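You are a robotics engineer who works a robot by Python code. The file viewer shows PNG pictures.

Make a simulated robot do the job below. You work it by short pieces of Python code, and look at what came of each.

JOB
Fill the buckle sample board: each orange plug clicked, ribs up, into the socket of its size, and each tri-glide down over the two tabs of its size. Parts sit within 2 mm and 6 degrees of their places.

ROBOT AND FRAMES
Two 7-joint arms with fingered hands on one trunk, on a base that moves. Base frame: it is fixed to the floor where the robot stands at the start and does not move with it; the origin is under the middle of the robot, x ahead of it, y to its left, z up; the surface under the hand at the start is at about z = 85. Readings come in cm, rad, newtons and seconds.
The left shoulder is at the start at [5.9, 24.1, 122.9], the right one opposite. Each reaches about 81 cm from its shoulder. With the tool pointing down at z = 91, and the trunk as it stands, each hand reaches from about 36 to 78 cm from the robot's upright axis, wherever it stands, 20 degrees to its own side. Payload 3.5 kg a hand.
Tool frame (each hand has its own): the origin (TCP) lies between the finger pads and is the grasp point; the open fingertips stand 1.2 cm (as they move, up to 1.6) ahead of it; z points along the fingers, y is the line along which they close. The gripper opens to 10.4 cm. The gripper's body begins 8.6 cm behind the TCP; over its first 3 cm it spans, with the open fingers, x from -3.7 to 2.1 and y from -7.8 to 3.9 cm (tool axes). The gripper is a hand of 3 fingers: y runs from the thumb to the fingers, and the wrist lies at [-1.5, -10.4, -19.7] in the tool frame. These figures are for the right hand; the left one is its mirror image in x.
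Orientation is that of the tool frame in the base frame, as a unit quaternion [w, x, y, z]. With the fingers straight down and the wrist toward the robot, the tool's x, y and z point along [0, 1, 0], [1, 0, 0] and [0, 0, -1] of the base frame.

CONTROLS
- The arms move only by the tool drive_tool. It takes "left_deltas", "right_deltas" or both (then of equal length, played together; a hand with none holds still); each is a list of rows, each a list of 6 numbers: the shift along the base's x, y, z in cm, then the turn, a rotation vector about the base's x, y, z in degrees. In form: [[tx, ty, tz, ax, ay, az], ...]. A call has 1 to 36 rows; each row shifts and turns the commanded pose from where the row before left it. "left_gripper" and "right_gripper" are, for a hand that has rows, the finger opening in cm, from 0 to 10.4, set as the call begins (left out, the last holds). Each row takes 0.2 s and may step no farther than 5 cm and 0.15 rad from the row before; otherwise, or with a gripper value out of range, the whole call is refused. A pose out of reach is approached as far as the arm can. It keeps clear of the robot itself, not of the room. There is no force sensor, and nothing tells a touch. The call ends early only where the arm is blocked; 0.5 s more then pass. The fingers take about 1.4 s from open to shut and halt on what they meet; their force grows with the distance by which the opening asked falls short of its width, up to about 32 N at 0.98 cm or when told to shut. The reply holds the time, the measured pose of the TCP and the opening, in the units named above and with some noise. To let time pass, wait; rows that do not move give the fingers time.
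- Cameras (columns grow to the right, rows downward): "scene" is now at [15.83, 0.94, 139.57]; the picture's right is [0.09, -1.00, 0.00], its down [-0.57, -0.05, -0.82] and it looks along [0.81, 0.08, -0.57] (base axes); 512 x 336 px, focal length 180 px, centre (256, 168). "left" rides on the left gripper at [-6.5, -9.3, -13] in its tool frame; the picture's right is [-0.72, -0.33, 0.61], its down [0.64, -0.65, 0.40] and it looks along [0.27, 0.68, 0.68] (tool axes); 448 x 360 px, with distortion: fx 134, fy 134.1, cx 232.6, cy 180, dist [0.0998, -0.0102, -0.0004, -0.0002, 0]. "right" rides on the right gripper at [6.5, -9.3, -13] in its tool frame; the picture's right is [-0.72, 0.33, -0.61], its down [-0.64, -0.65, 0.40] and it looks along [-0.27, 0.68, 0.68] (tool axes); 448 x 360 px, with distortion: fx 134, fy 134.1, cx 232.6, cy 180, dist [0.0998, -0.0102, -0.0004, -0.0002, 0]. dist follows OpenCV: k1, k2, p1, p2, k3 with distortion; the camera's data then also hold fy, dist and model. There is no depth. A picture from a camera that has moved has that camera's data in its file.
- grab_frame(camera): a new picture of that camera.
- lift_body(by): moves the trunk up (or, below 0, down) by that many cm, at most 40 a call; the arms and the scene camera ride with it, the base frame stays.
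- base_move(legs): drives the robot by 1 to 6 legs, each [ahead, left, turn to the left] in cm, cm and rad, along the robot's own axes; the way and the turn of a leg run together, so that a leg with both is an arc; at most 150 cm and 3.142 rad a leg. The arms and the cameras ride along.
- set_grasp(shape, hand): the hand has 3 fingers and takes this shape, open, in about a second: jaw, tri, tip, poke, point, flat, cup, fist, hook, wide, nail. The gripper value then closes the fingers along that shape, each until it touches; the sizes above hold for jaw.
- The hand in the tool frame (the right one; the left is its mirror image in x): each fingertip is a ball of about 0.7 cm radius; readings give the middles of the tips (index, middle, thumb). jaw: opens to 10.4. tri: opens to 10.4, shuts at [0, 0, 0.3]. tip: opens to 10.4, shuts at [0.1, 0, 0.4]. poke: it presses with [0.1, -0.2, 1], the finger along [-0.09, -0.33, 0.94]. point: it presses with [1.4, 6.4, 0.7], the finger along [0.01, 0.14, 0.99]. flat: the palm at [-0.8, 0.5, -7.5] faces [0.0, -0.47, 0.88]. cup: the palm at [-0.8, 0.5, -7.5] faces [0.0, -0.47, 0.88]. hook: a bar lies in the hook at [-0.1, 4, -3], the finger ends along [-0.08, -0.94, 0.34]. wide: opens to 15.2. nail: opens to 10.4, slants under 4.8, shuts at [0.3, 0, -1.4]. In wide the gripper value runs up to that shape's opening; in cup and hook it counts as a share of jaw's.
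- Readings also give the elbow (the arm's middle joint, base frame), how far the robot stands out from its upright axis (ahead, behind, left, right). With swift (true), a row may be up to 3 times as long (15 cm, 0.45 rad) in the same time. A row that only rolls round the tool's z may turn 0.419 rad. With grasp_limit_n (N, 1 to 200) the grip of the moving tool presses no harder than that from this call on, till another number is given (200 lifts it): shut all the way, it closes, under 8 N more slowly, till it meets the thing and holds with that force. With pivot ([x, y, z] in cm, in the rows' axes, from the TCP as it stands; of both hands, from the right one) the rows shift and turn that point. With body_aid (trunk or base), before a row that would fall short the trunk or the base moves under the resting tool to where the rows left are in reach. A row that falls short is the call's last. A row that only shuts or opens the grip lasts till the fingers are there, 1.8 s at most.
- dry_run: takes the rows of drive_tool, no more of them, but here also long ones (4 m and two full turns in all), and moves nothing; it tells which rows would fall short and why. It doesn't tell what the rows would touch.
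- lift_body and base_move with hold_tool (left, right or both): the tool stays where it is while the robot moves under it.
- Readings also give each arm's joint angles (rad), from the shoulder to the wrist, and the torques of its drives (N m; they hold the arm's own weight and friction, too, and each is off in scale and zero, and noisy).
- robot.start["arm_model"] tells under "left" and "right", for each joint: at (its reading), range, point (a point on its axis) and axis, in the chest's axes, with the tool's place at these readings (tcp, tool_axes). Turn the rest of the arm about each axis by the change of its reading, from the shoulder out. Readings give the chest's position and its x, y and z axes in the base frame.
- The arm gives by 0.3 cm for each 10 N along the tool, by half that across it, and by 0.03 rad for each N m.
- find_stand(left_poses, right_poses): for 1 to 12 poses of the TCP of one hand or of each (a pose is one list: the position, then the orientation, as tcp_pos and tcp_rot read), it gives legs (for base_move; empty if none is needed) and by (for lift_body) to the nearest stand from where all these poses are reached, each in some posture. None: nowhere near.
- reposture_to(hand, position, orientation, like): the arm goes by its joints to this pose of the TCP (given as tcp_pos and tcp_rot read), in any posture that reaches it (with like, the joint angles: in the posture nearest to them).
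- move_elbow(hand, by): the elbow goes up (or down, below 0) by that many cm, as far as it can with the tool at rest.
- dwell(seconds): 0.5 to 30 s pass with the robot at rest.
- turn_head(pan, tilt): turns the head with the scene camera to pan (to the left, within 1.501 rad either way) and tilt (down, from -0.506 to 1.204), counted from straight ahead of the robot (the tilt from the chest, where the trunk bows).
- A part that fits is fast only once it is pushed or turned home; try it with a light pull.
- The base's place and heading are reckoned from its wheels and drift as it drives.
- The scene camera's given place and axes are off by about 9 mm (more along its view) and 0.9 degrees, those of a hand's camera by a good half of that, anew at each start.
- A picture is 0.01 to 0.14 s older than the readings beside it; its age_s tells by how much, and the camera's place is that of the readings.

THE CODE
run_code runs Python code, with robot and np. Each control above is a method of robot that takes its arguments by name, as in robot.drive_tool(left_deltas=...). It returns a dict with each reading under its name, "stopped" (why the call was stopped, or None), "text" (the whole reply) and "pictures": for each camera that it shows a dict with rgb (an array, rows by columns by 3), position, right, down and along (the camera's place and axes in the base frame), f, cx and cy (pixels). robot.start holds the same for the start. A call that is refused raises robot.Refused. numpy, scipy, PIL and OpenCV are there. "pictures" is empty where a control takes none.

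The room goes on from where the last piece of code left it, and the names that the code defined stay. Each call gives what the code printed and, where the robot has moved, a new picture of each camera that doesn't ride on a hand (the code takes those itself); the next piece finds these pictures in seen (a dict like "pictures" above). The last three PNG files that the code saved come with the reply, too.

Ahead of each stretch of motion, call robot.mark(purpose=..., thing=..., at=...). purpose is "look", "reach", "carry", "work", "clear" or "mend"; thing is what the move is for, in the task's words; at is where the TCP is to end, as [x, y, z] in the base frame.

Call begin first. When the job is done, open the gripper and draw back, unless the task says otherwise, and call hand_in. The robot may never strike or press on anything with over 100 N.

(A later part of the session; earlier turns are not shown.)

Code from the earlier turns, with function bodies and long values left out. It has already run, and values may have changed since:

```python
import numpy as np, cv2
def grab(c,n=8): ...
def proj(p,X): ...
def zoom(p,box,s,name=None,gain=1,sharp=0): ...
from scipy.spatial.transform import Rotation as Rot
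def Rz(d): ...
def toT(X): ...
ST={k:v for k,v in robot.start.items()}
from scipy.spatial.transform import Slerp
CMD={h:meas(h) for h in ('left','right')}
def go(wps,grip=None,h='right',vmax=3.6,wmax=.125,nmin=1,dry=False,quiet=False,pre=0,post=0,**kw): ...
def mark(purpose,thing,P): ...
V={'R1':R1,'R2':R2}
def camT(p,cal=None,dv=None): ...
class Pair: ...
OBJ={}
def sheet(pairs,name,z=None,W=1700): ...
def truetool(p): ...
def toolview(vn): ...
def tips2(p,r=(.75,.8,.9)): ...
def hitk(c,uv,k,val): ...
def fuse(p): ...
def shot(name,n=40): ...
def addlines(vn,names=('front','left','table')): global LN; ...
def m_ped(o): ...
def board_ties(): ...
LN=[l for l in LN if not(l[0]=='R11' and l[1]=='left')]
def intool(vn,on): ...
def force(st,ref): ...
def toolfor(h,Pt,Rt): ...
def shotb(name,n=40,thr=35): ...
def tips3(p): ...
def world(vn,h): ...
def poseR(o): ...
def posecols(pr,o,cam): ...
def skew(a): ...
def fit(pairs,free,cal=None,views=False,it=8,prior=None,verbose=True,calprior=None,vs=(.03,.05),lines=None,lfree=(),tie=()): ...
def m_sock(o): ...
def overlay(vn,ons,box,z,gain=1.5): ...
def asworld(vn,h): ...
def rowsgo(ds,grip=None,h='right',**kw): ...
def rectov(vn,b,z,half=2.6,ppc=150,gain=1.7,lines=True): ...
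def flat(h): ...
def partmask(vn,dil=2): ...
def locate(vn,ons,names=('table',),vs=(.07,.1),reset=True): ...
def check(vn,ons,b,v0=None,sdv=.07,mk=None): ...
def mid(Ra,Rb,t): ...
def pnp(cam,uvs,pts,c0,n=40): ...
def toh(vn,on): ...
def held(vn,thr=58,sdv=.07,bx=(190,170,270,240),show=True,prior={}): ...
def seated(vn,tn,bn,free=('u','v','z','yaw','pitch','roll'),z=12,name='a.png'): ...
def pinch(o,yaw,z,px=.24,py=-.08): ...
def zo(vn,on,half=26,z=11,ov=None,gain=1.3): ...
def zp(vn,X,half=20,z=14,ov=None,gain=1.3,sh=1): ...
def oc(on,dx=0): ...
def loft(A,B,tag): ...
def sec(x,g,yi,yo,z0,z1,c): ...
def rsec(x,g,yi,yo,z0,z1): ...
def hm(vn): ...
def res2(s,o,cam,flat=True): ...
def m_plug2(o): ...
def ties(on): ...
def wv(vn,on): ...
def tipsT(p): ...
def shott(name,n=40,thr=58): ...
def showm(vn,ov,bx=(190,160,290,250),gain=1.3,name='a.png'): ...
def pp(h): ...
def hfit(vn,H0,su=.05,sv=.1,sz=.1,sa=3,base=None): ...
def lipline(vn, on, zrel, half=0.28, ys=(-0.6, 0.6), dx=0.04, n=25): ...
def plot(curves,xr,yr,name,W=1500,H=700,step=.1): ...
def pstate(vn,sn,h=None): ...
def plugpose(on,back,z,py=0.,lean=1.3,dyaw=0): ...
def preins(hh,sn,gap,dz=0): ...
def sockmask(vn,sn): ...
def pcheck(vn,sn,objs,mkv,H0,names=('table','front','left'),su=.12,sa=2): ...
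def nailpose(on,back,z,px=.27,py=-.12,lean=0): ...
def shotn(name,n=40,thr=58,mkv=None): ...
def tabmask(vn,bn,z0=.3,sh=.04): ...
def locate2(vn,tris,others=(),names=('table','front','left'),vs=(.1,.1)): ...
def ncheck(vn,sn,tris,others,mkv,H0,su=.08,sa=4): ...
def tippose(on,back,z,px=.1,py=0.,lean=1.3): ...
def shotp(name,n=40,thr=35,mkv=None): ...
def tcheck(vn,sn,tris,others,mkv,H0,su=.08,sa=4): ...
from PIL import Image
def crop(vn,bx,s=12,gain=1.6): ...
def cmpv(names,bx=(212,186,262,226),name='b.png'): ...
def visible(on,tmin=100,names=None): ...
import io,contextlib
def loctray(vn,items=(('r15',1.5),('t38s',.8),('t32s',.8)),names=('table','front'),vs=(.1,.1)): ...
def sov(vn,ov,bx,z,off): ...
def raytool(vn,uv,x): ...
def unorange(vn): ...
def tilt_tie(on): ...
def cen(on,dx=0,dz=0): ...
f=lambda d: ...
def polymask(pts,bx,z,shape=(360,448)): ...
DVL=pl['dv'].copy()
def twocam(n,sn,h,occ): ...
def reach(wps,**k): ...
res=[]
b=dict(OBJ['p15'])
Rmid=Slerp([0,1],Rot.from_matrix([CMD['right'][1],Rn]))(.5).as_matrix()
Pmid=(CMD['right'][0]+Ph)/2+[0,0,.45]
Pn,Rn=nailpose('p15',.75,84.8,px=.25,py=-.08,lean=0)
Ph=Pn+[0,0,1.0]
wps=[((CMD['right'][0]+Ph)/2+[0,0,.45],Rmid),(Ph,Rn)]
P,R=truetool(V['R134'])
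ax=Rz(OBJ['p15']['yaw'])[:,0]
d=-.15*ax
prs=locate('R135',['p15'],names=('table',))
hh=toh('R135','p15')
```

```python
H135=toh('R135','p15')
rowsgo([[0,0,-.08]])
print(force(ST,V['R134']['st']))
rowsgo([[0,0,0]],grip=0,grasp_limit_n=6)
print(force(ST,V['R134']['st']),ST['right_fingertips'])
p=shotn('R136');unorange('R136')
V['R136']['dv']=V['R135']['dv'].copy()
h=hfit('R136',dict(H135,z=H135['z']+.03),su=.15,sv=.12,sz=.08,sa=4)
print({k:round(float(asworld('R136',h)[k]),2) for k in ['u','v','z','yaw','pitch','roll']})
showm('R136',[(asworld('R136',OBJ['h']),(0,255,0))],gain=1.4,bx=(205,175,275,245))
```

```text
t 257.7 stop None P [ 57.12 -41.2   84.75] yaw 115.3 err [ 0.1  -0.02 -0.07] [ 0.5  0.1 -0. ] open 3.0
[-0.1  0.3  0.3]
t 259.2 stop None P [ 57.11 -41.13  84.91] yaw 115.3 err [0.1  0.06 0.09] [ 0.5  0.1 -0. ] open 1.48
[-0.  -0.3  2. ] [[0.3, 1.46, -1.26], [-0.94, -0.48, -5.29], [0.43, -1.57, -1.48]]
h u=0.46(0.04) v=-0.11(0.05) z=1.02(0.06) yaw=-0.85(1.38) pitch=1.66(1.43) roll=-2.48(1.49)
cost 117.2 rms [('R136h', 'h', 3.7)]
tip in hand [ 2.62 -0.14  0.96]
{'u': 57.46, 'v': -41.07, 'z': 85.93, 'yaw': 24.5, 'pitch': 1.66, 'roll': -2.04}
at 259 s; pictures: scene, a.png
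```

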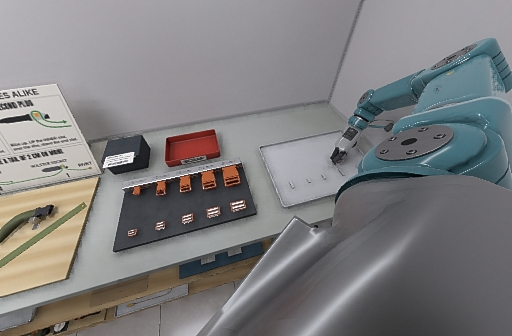

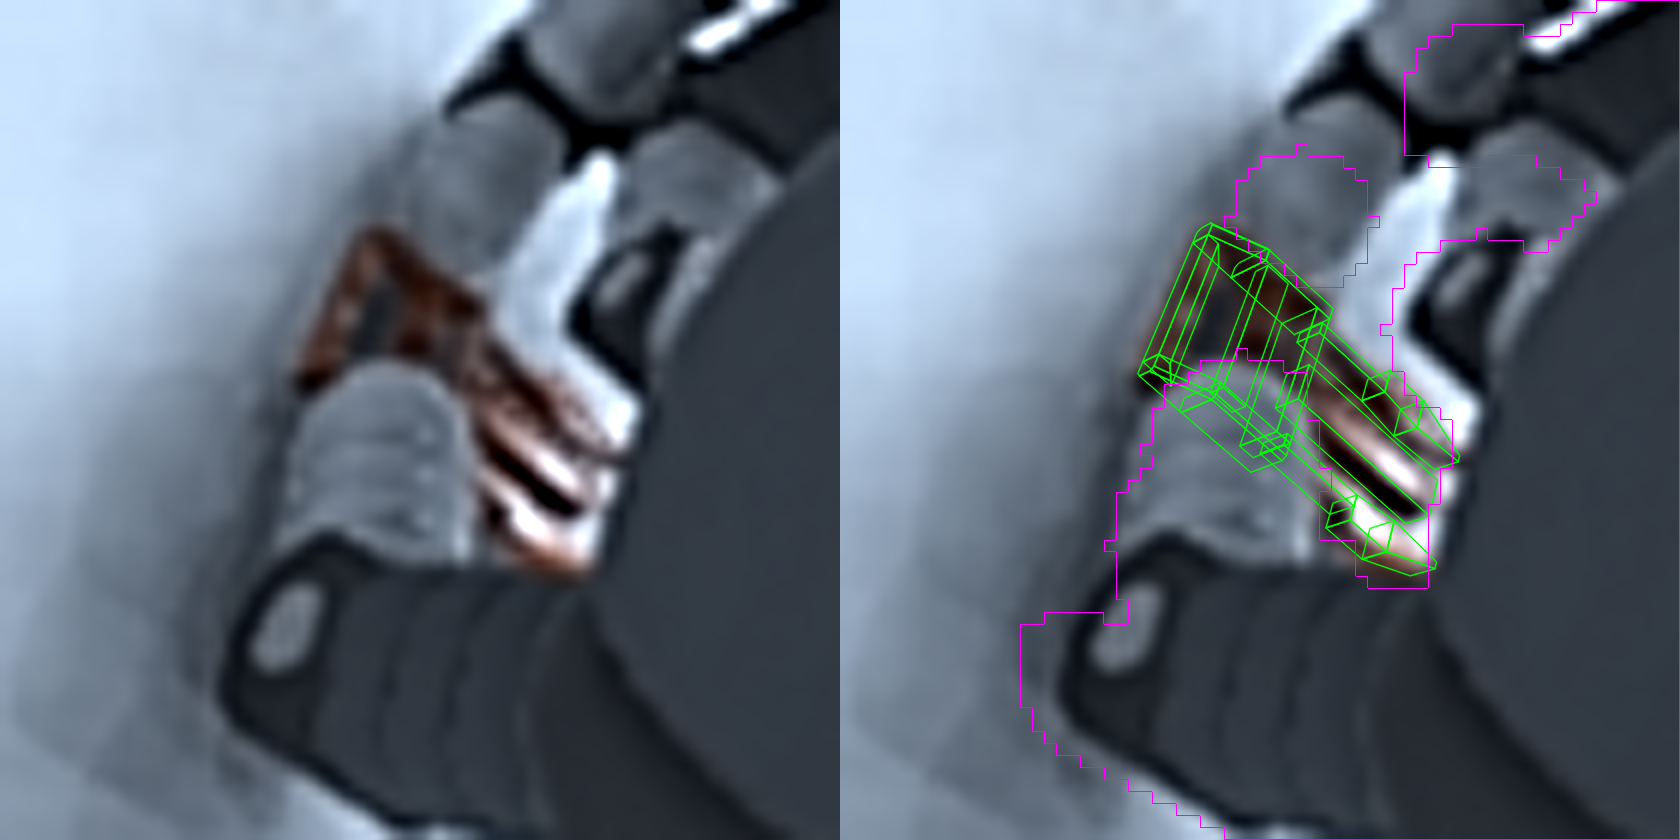

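```python
H136=dict(h)
Pt,Rt=preins(H136,'s15',.6,dz=0)
mark('carry','15 mm plug',Pt)
rowsgo([[0,0,.2],[0,0,.35],[0,0,.6],[0,0,.75]])
print(ST['right_fingertips'])
p=shotn('R137');unorange('R137')
h=hfit('R137',H136,su=.15,sv=.12,sz=.1,sa=5)
showm('R137',[(asworld('R137',OBJ['h']),(0,255,0))],gain=1.3,bx=(205,175,275,245))
cmpv(['R136','R137'],bx=(216,182,266,232))
```

```text
[57.21 29.85 87.27] [ 0.5 -1.7  2.5]
t 260.4 stop None P [ 57.13 -41.26  86.48] yaw 115.4 err [ 0.11 -0.08 -0.24] [0.5 0.1 0.1] open 1.43
[[0.3, 1.46, -1.26], [-0.88, -0.24, -5.88], [0.43, -1.57, -1.48]]
h u=0.42(0.04) v=-0.26(0.06) z=1.06(0.07) yaw=-1.53(0.99) pitch=-0.83(1.03) roll=5.63(1.42)
cost 102.5 rms [('R137h', 'h', 3.5)]
tip in hand [ 2.59 -0.32  1.09]
at 260 s; pictures: scene, a.png, b.png
```

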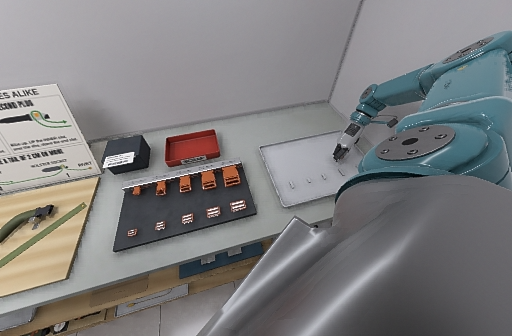

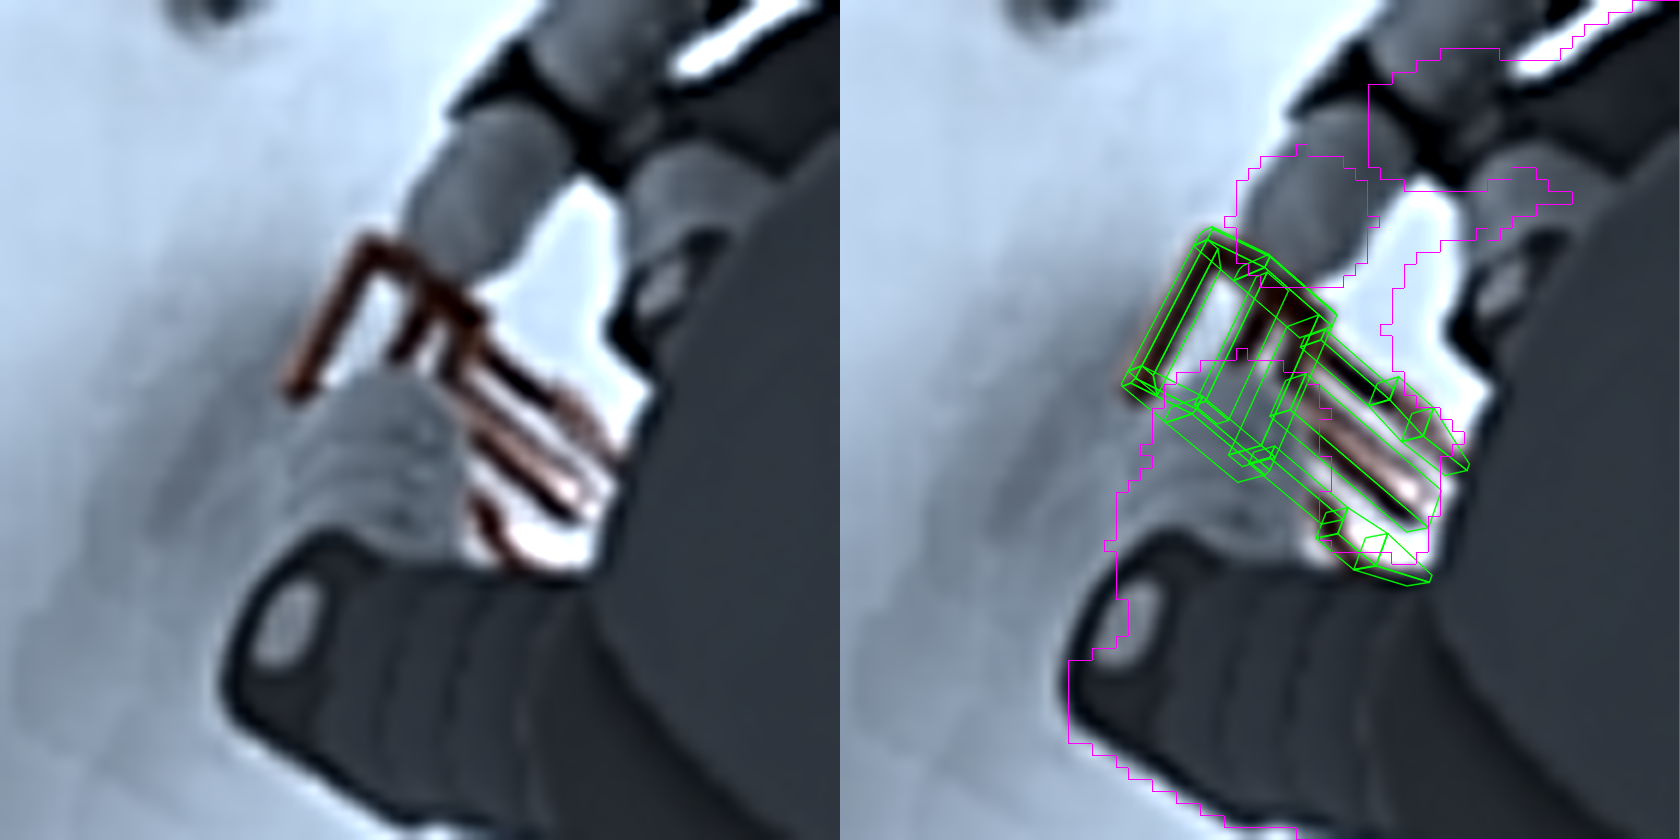

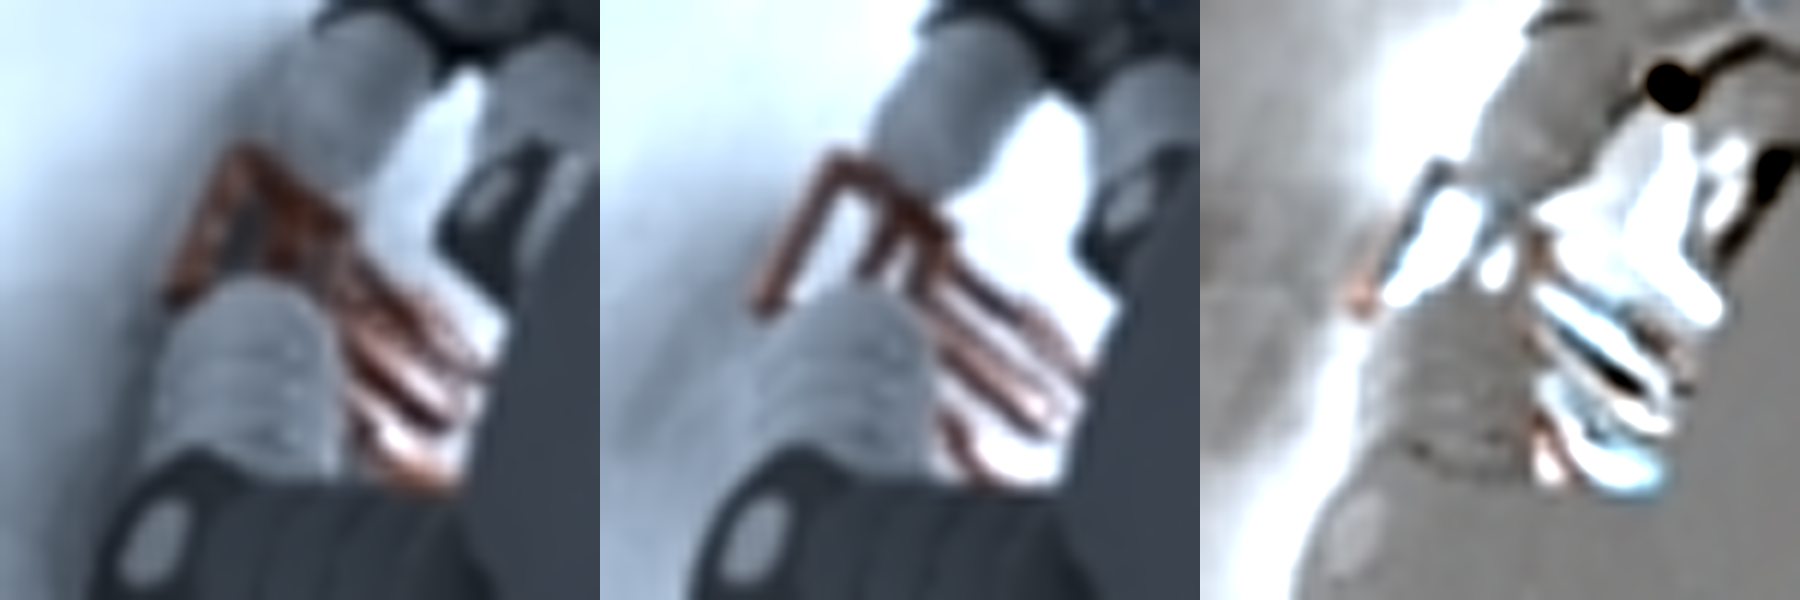

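```python
H0=dict(h,u=.45,v=-.2,z=1.0,yaw=-1.3,pitch=0.3,roll=4.5)
Pt,Rt=preins(H0,'s15',.7,dz=0.0)
Pc=Pt+[0.15,.18,0.25]
Rm=Slerp([0,1],Rot.from_matrix([CMD['right'][1],Rt]))
wps=[(np.array([56.2,-33,89.4]),Rm(.12).as_matrix()),(np.array([53.3,-8,90.3]),Rm(.55).as_matrix()),(np.array([53.3,15,90.2]),Rm(.9).as_matrix()),(np.array([54.8,27.3,89.3]),Rt),(Pc+[-1.0,-.1,.35],Rt),(Pc,Rt)]
ok,t=reach(wps+[(Pc+[3.6,0,0],Rt)],vmax=3.2);print(ok,t)
if ok:
    mark('carry','15 mm plug',Pc)
    go(wps,vmax=3.2,post=0)
    print(ST['right_fingertips'])
    r=ncheck('R138','s15',['25','20','15'],['p20s'],'R137',H0)
    print('rigid',end=' ');pstate('R138','s15',H0)
    cmpv(['R137','R138'],bx=(216,182,266,232))
    q=grab('left',50);V['L138']=q;Image.fromarray(zoom(q,(325,85,385,140),16,None,1.6,1)).save('c.png')
```

```text
[57.09 29.81 87.28] [ 1.  -0.2 -4.5]
True every row is in reach
t 265.9 stop None P [57.09 29.88 87.32] yaw 91.1 err [-0.15 -0.11 -0.21] [ 0.5 -0.   0.1] open 1.4
[[0.3, 1.46, -1.26], [-0.88, -0.24, -5.88], [0.43, -1.57, -1.48]]
lines [0.1, 0.04, 0.13]
R138 [-0.04  0.01  0.03  0.04  0.02  0.16]; cost 134.3 rms [('R138', 't25s', 0.0), ('R138', 't20s', 4.9), ('R138', 't15s', 4.7), ('R138', 'b25', nan), ('R138', 'b20', 6.1), ('R138', 'b15', 7.1), ('R138', 'p20s', 3.6)]
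tool [57.07 29.82 87.35] minus cmd [-0.18 -0.17 -0.19]
h u=0.45(0.03) v=-0.17(0.05) z=1.03(0.06) yaw=0.26(1.01) pitch=-1.74(1.19) roll=3.03(1.38)
cost 98.8 rms [('R138h', 'h', 3.5)]
tip in hand [ 2.62 -0.17  1.1 ]
shoulder [-2.9   0.03  0.09] tip [-0.73  0.09  0.16] ypr [ 1.7 -1.8 -0.9]
rigid shoulder [-2.89  0.    0.06] tip [-0.72  0.    0.06] ypr [-0.   0.1  0.6]
at 266 s; pictures: scene, a.png, b.png, c.png
```

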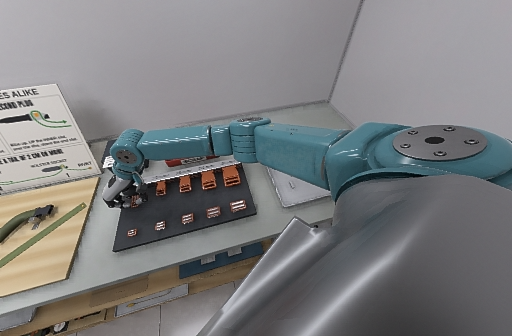

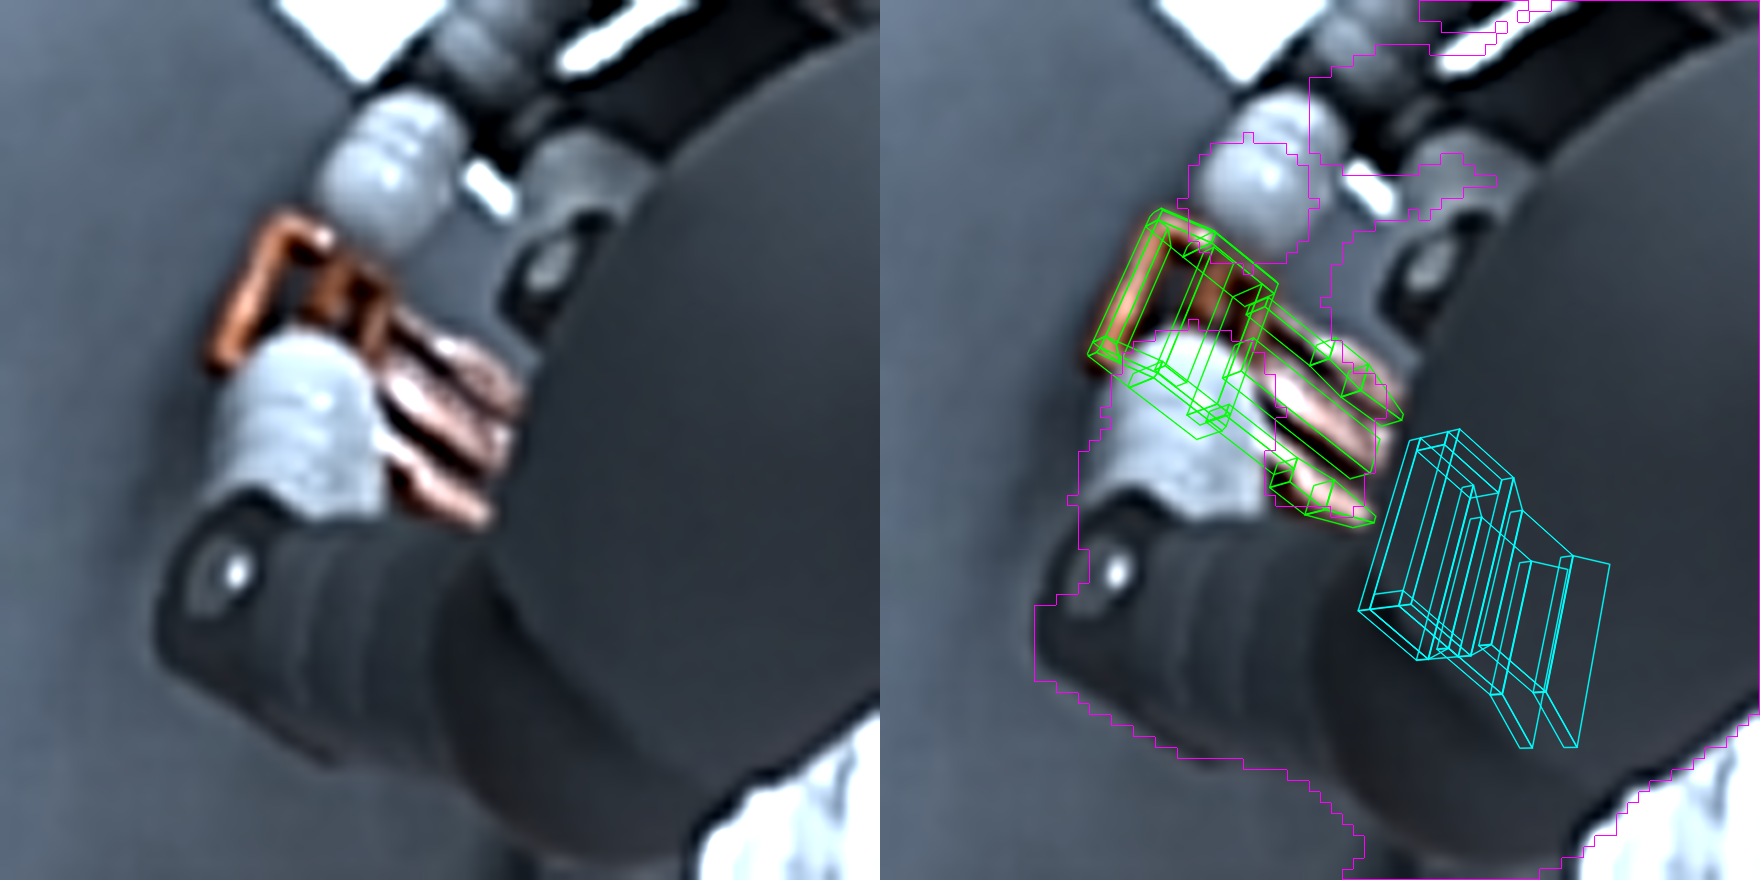

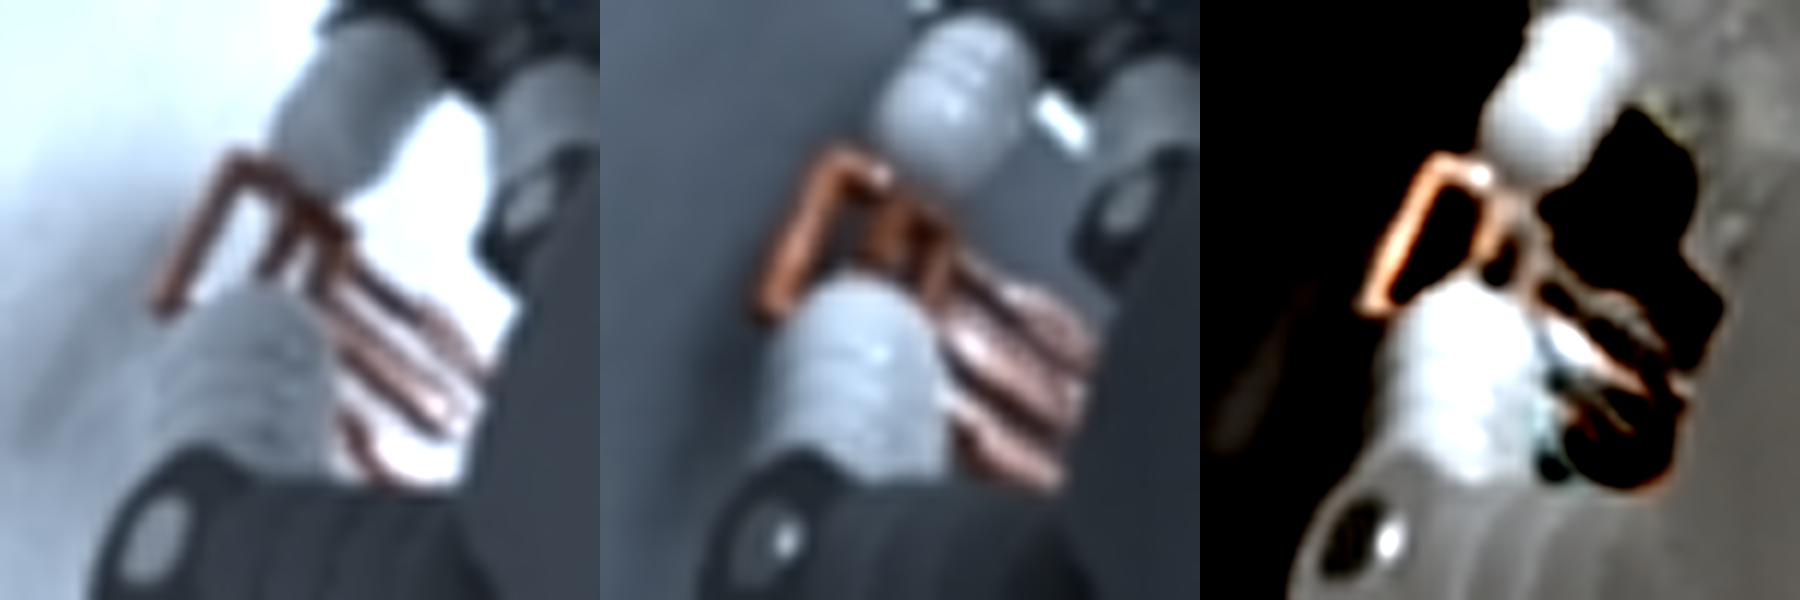

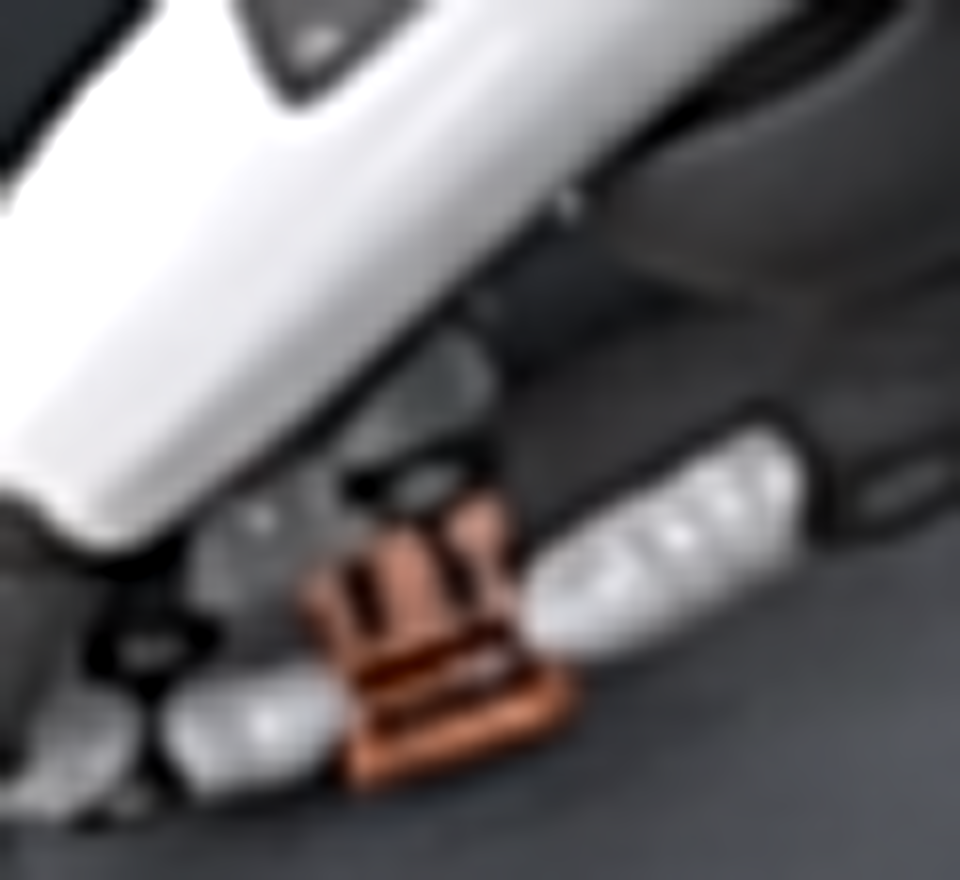

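```python
bL2=(325,85)
occ15=polymask([(0,0),(960,0),(960,380),(560,480),(500,470),(400,520),(290,575),(270,660),(345,680),(335,790),(0,880)],bL2,16)|polymask([(525,570),(780,400),(960,420),(960,560),(590,660),(530,650)],bL2,16)
def shift_est(a,b,bx):
    A=a['img'][bx[1]:bx[3],bx[0]:bx[2]].mean(2).astype(np.float32);B=b['img'][bx[1]:bx[3],bx[0]:bx[2]].mean(2).astype(np.float32)
    w=np.eye(2,3,dtype=np.float32);cc,w=cv2.findTransformECC(A,B,w,cv2.MOTION_TRANSLATION,(3,100,1e-6),None,1);return np.round(w[:,2],2),round(cc,3)
for b in [(350,150,382,176),(415,138,445,165),(325,170,350,195)]: print(shift_est(V['L123'],V['L138'],b))
def two15(n,h,take=True):
    ln='L%d'%n;vn='R%d'%n
    if take: V[ln]=grab('left',50)
    q=V[ln];q['mask']=np.zeros(q['img'].shape[:2],bool);q['mask'][:,444:]=True
    for k in ['position','right','down','along']: q[k]=V['L123'][k]
    q['dv']=DVL.copy()
    out=[]
    for dz in(-.12,.12):
        OBJ['tmp']=asworld(vn,h);OBJ['tmp']['z']+=dz;OBJ['tmp']['v']-=.7*dz;OBJ['tmp']['u']-=.55*dz
        sh=np.round(proj(camT(q),np.array([OBJ['tmp'][k] for k in 'uvz']))-proj(camT(q),X138)).astype(int)
        oc_=np.roll(occ15,(sh[1],sh[0]),(0,1))
        p2=[Pair(ln,'tmp',mask=oc_,w=2.5),Pair(vn,'tmp',mask=sockmask(vn,'s15'),w=2.5)]
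        c2=fit(p2,{'tmp':['u','v','z','yaw','pitch','roll']},it=10,verbose=False)
        o=OBJ['tmp'];s=OBJ['s15'];t=np.array([o[k] for k in 'uvz'])+poseR(o)[:,0]*o['Lp']-[s['u'],s['v'],s['z']]
        print('two cams',[round(float(p.rms),1) for p in p2],'tip',np.round(t,2),{k:round(float(o[k]),2) for k in ['u','v','z','yaw','pitch','roll']})
    sheet(p2,'c.png',z=13);return t
X138=np.array([asworld('R138',OBJ['h'])[k] for k in 'uvz']);H138=dict(OBJ['h'])
two15(138,H138,False)
```

```text
(array([0.12, 0.34], dtype=float32), 0.941)
(array([0.22, 0.28], dtype=float32), 0.968)
(array([0.18, 0.07], dtype=float32), 0.994)
two cams [3.3, 3.5] tip [-0.68  0.15  0.1 ] {'u': 57.57, 'v': 29.79, 'z': 88.28, 'yaw': 0.94, 'pitch': -2.99, 'roll': -1.0}
two cams [3.5, 3.5] tip [-0.68  0.14  0.11] {'u': 57.56, 'v': 29.79, 'z': 88.29, 'yaw': 0.71, 'pitch': -2.97, 'roll': -0.98}
at 266 s; pictures: c.png
```

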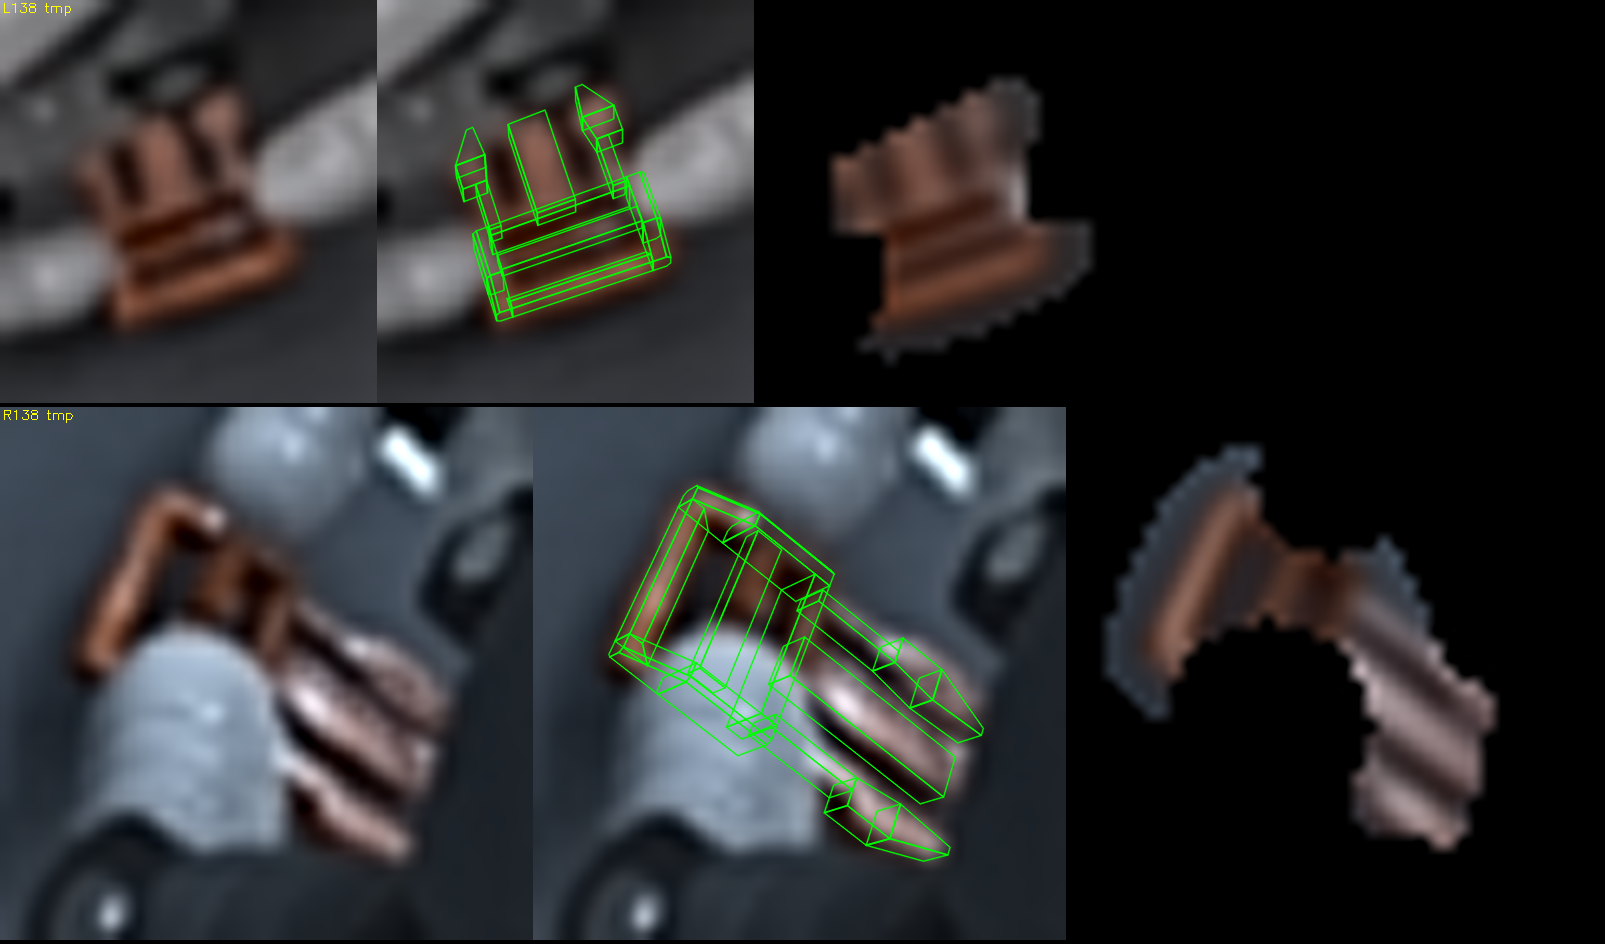

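```python
H0=dict(H138,u=.47,v=-.14,z=.98,yaw=-.5,pitch=-1.5,roll=3.3)
mark('work','15 mm plug',CMD['right'][0]+np.array([3.3,-.1,-.08]))
rowsgo([[.22,-.08,-.06],[.23,-.03,-.03]])
r=ncheck('R139','s15',['20','15'],['p20s'],'R137',H0)
two15(139,OBJ['h'])
cmpv(['R138','R139'],bx=(216,182,266,232))
```

```text
t 266.6 stop None P [57.69 29.86 87.47] yaw 91.1 err [-0.01 -0.02  0.03] [ 0.5 -0.   0.1] open 1.4
lines [0.1, 0.05, 0.12]
R139 [-0.08  0.01  0.07  0.02  0.04  0.2 ]; cost 143.2 rms [('R139', 't20s', 4.9), ('R139', 't15s', 4.9), ('R139', 'b20', 5.5), ('R139', 'b15', 6.2), ('R139', 'p20s', 3.8)]
tool [57.59 29.78 87.3 ] minus cmd [-0.1  -0.1  -0.14]
h u=0.45(0.03) v=-0.16(0.05) z=1.01(0.06) yaw=0.30(0.99) pitch=-1.71(1.20) roll=3.39(1.38)
cost 107.8 rms [('R139h', 'h', 3.7)]
tip in hand [ 2.62 -0.15  1.07]
shoulder [-2.37 -0.    0.03] tip [-0.2   0.06  0.1 ] ypr [ 1.7 -1.8 -0.5]
two cams [3.3, 3.7] tip [-0.15  0.1   0.04] {'u': 58.09, 'v': 29.75, 'z': 88.23, 'yaw': 0.77, 'pitch': -2.9, 'roll': -0.46}
two cams [3.3, 3.7] tip [-0.15  0.08  0.06] {'u': 58.09, 'v': 29.75, 'z': 88.24, 'yaw': 0.42, 'pitch': -3.09, 'roll': -1.2}
at 267 s; pictures: scene, a.png, c.png, b.png
```

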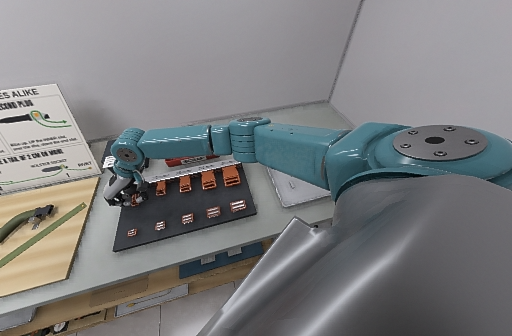

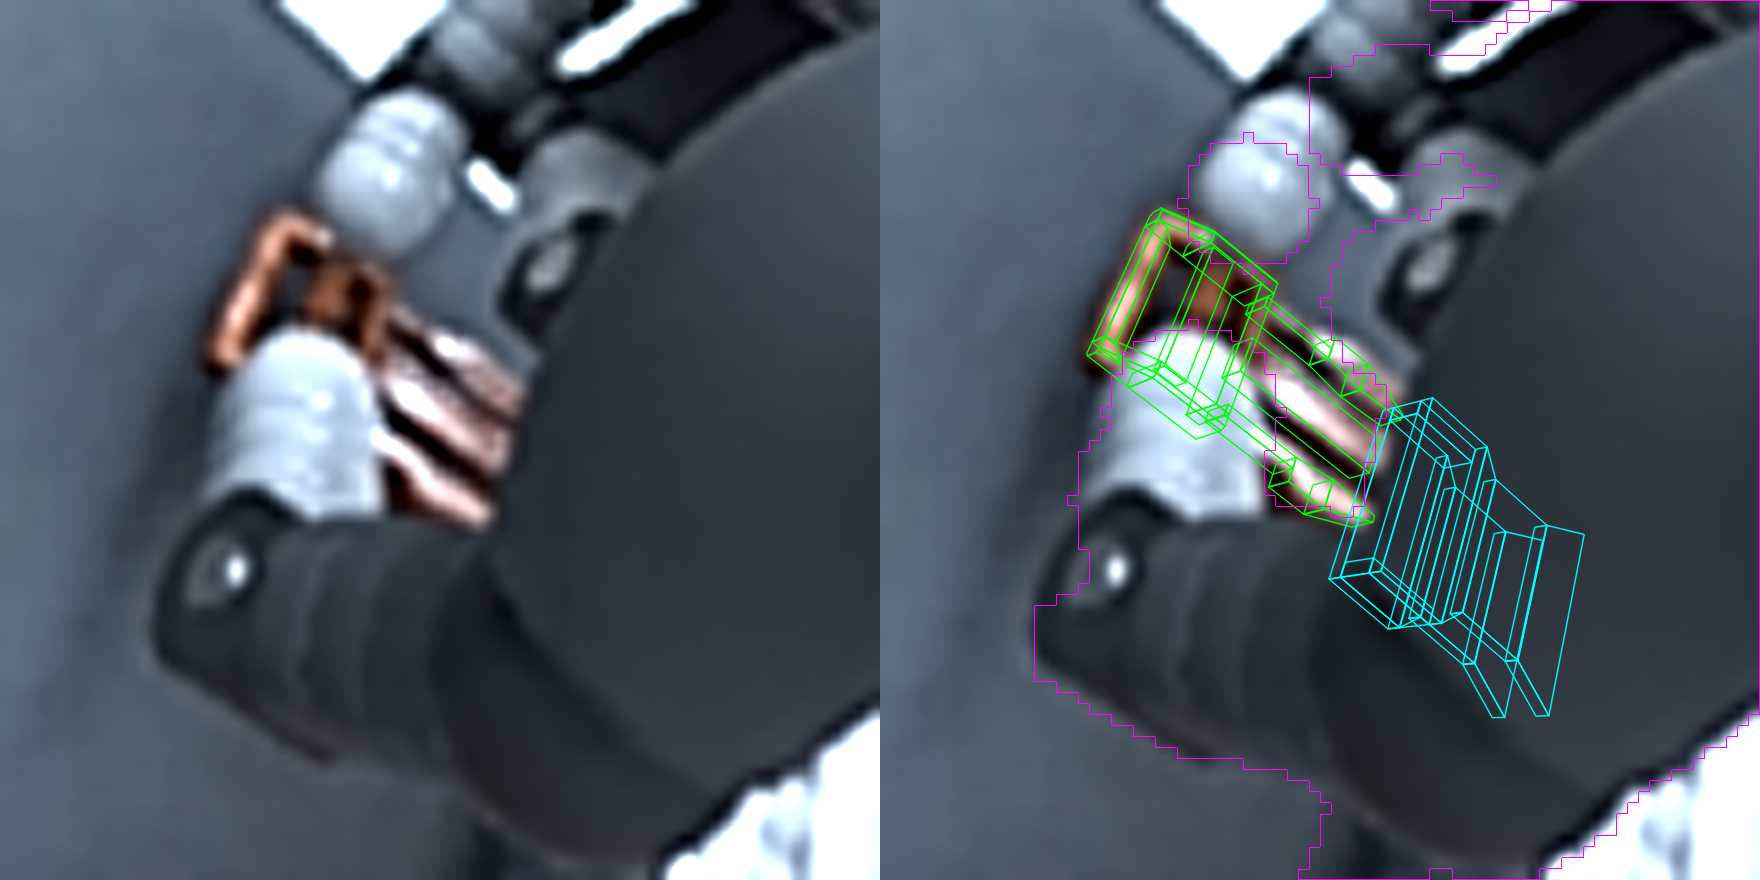

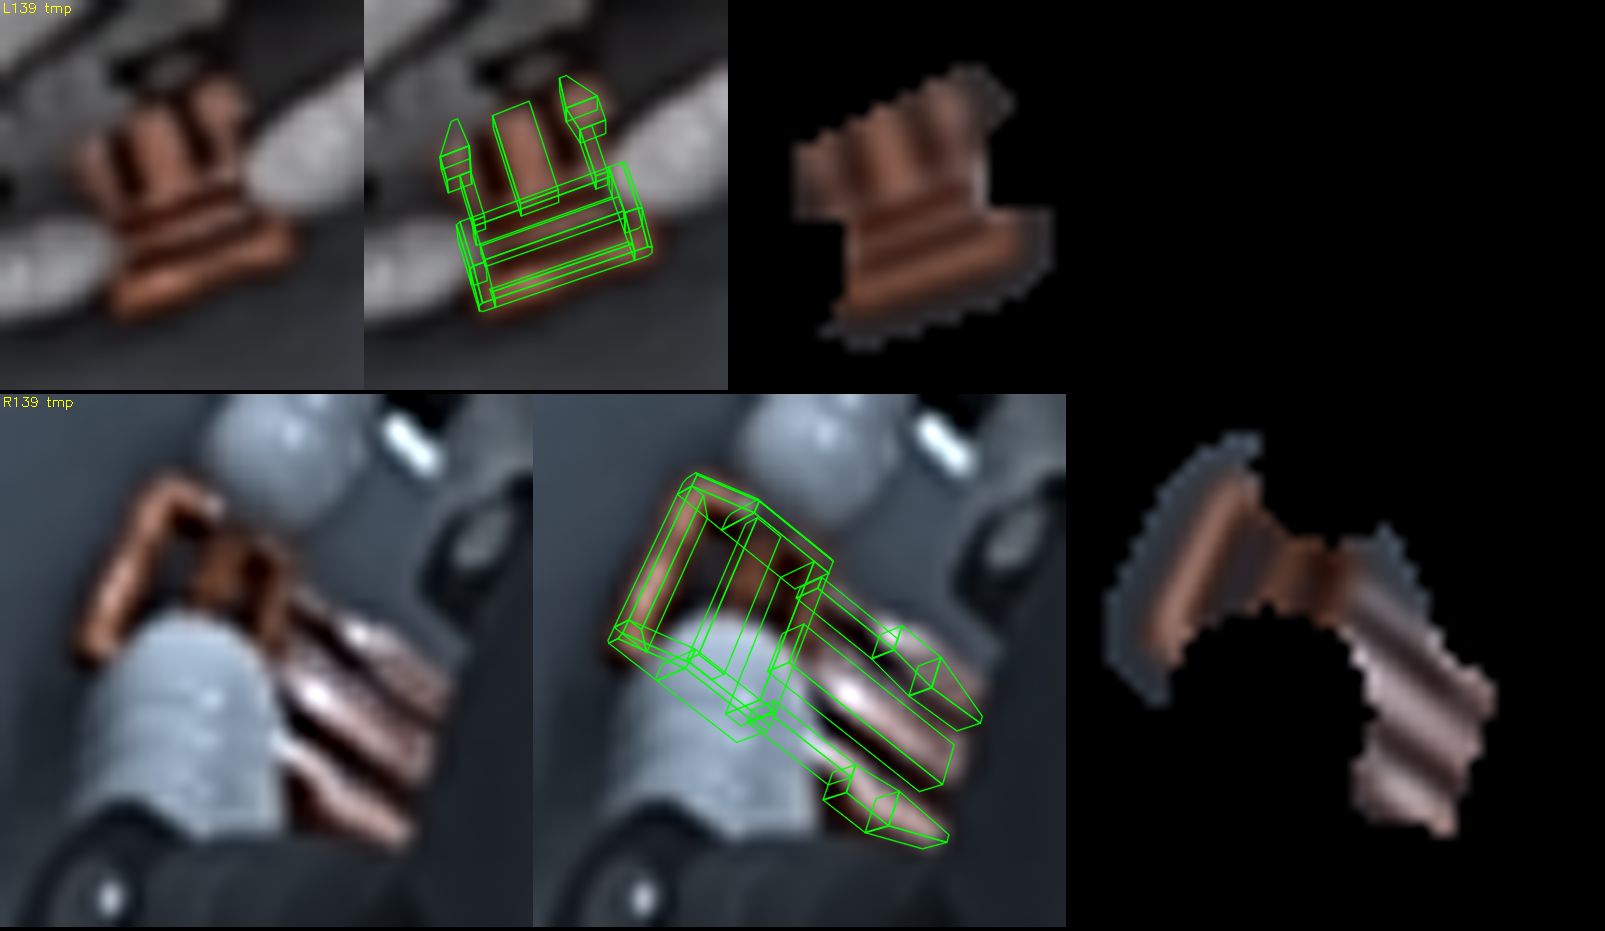

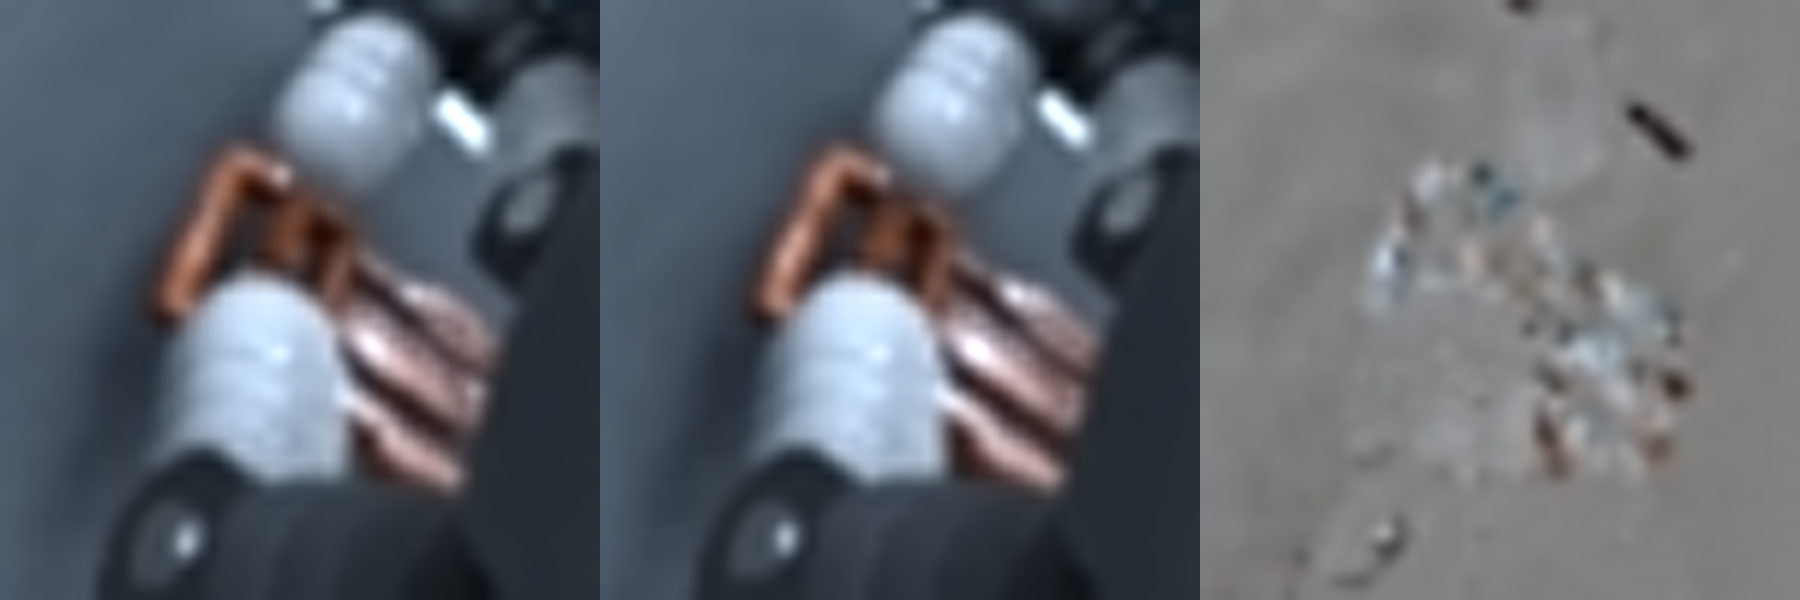

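```python
rowsgo([[.08,-.04,-.05],[.17,0,0],[.17,0,0]])
print(force(ST,V['R139']['st']))
r=ncheck('R140','s15',['20','15'],['p20s'],'R137',H0)
two15(140,OBJ['h'])
cmpv(['R139','R140'],bx=(216,182,266,232))
```

```text
t 267.6 stop None P [58.03 29.98 87.32] yaw 91.1 err [-0.08  0.14 -0.07] [ 0.5 -0.1  0.1] open 1.4
[-0.7  1.1 -0.9]
lines [0.11, 0.05, 0.16]
R140 [-0.06  0.01  0.01  0.04  0.03  0.23]; cost 148.1 rms [('R140', 't20s', 4.7), ('R140', 't15s', 4.9), ('R140', 'b20', 5.9), ('R140', 'b15', 6.0), ('R140', 'p20s', 4.0)]
tool [57.98 29.89 87.27] minus cmd [-0.14  0.05 -0.12]
h u=0.53(0.04) v=-0.19(0.06) z=0.92(0.07) yaw=4.64(1.51) pitch=2.61(1.74) roll=5.17(1.77)
cost 200.3 rms [('R140h', 'h', 5.3)]
tip in hand [ 2.69 -0.01  0.82]
shoulder [-1.9   0.08 -0.09] tip [ 0.25  0.29 -0.2 ] ypr [5.7 2.8 1.3]
two cams [4.5, 5.2] tip [ 0.46  0.57 -0.54] {'u': 58.72, 'v': 29.98, 'z': 87.71, 'yaw': 7.37, 'pitch': -1.32, 'roll': 0.62}
two cams [4.2, 5.2] tip [0.26 0.14 0.37] {'u': 58.65, 'v': 29.81, 'z': 87.89, 'yaw': 0.16, 'pitch': -20.88, 'roll': 4.98}
at 268 s; pictures: scene, a.png, c.png, b.png
```

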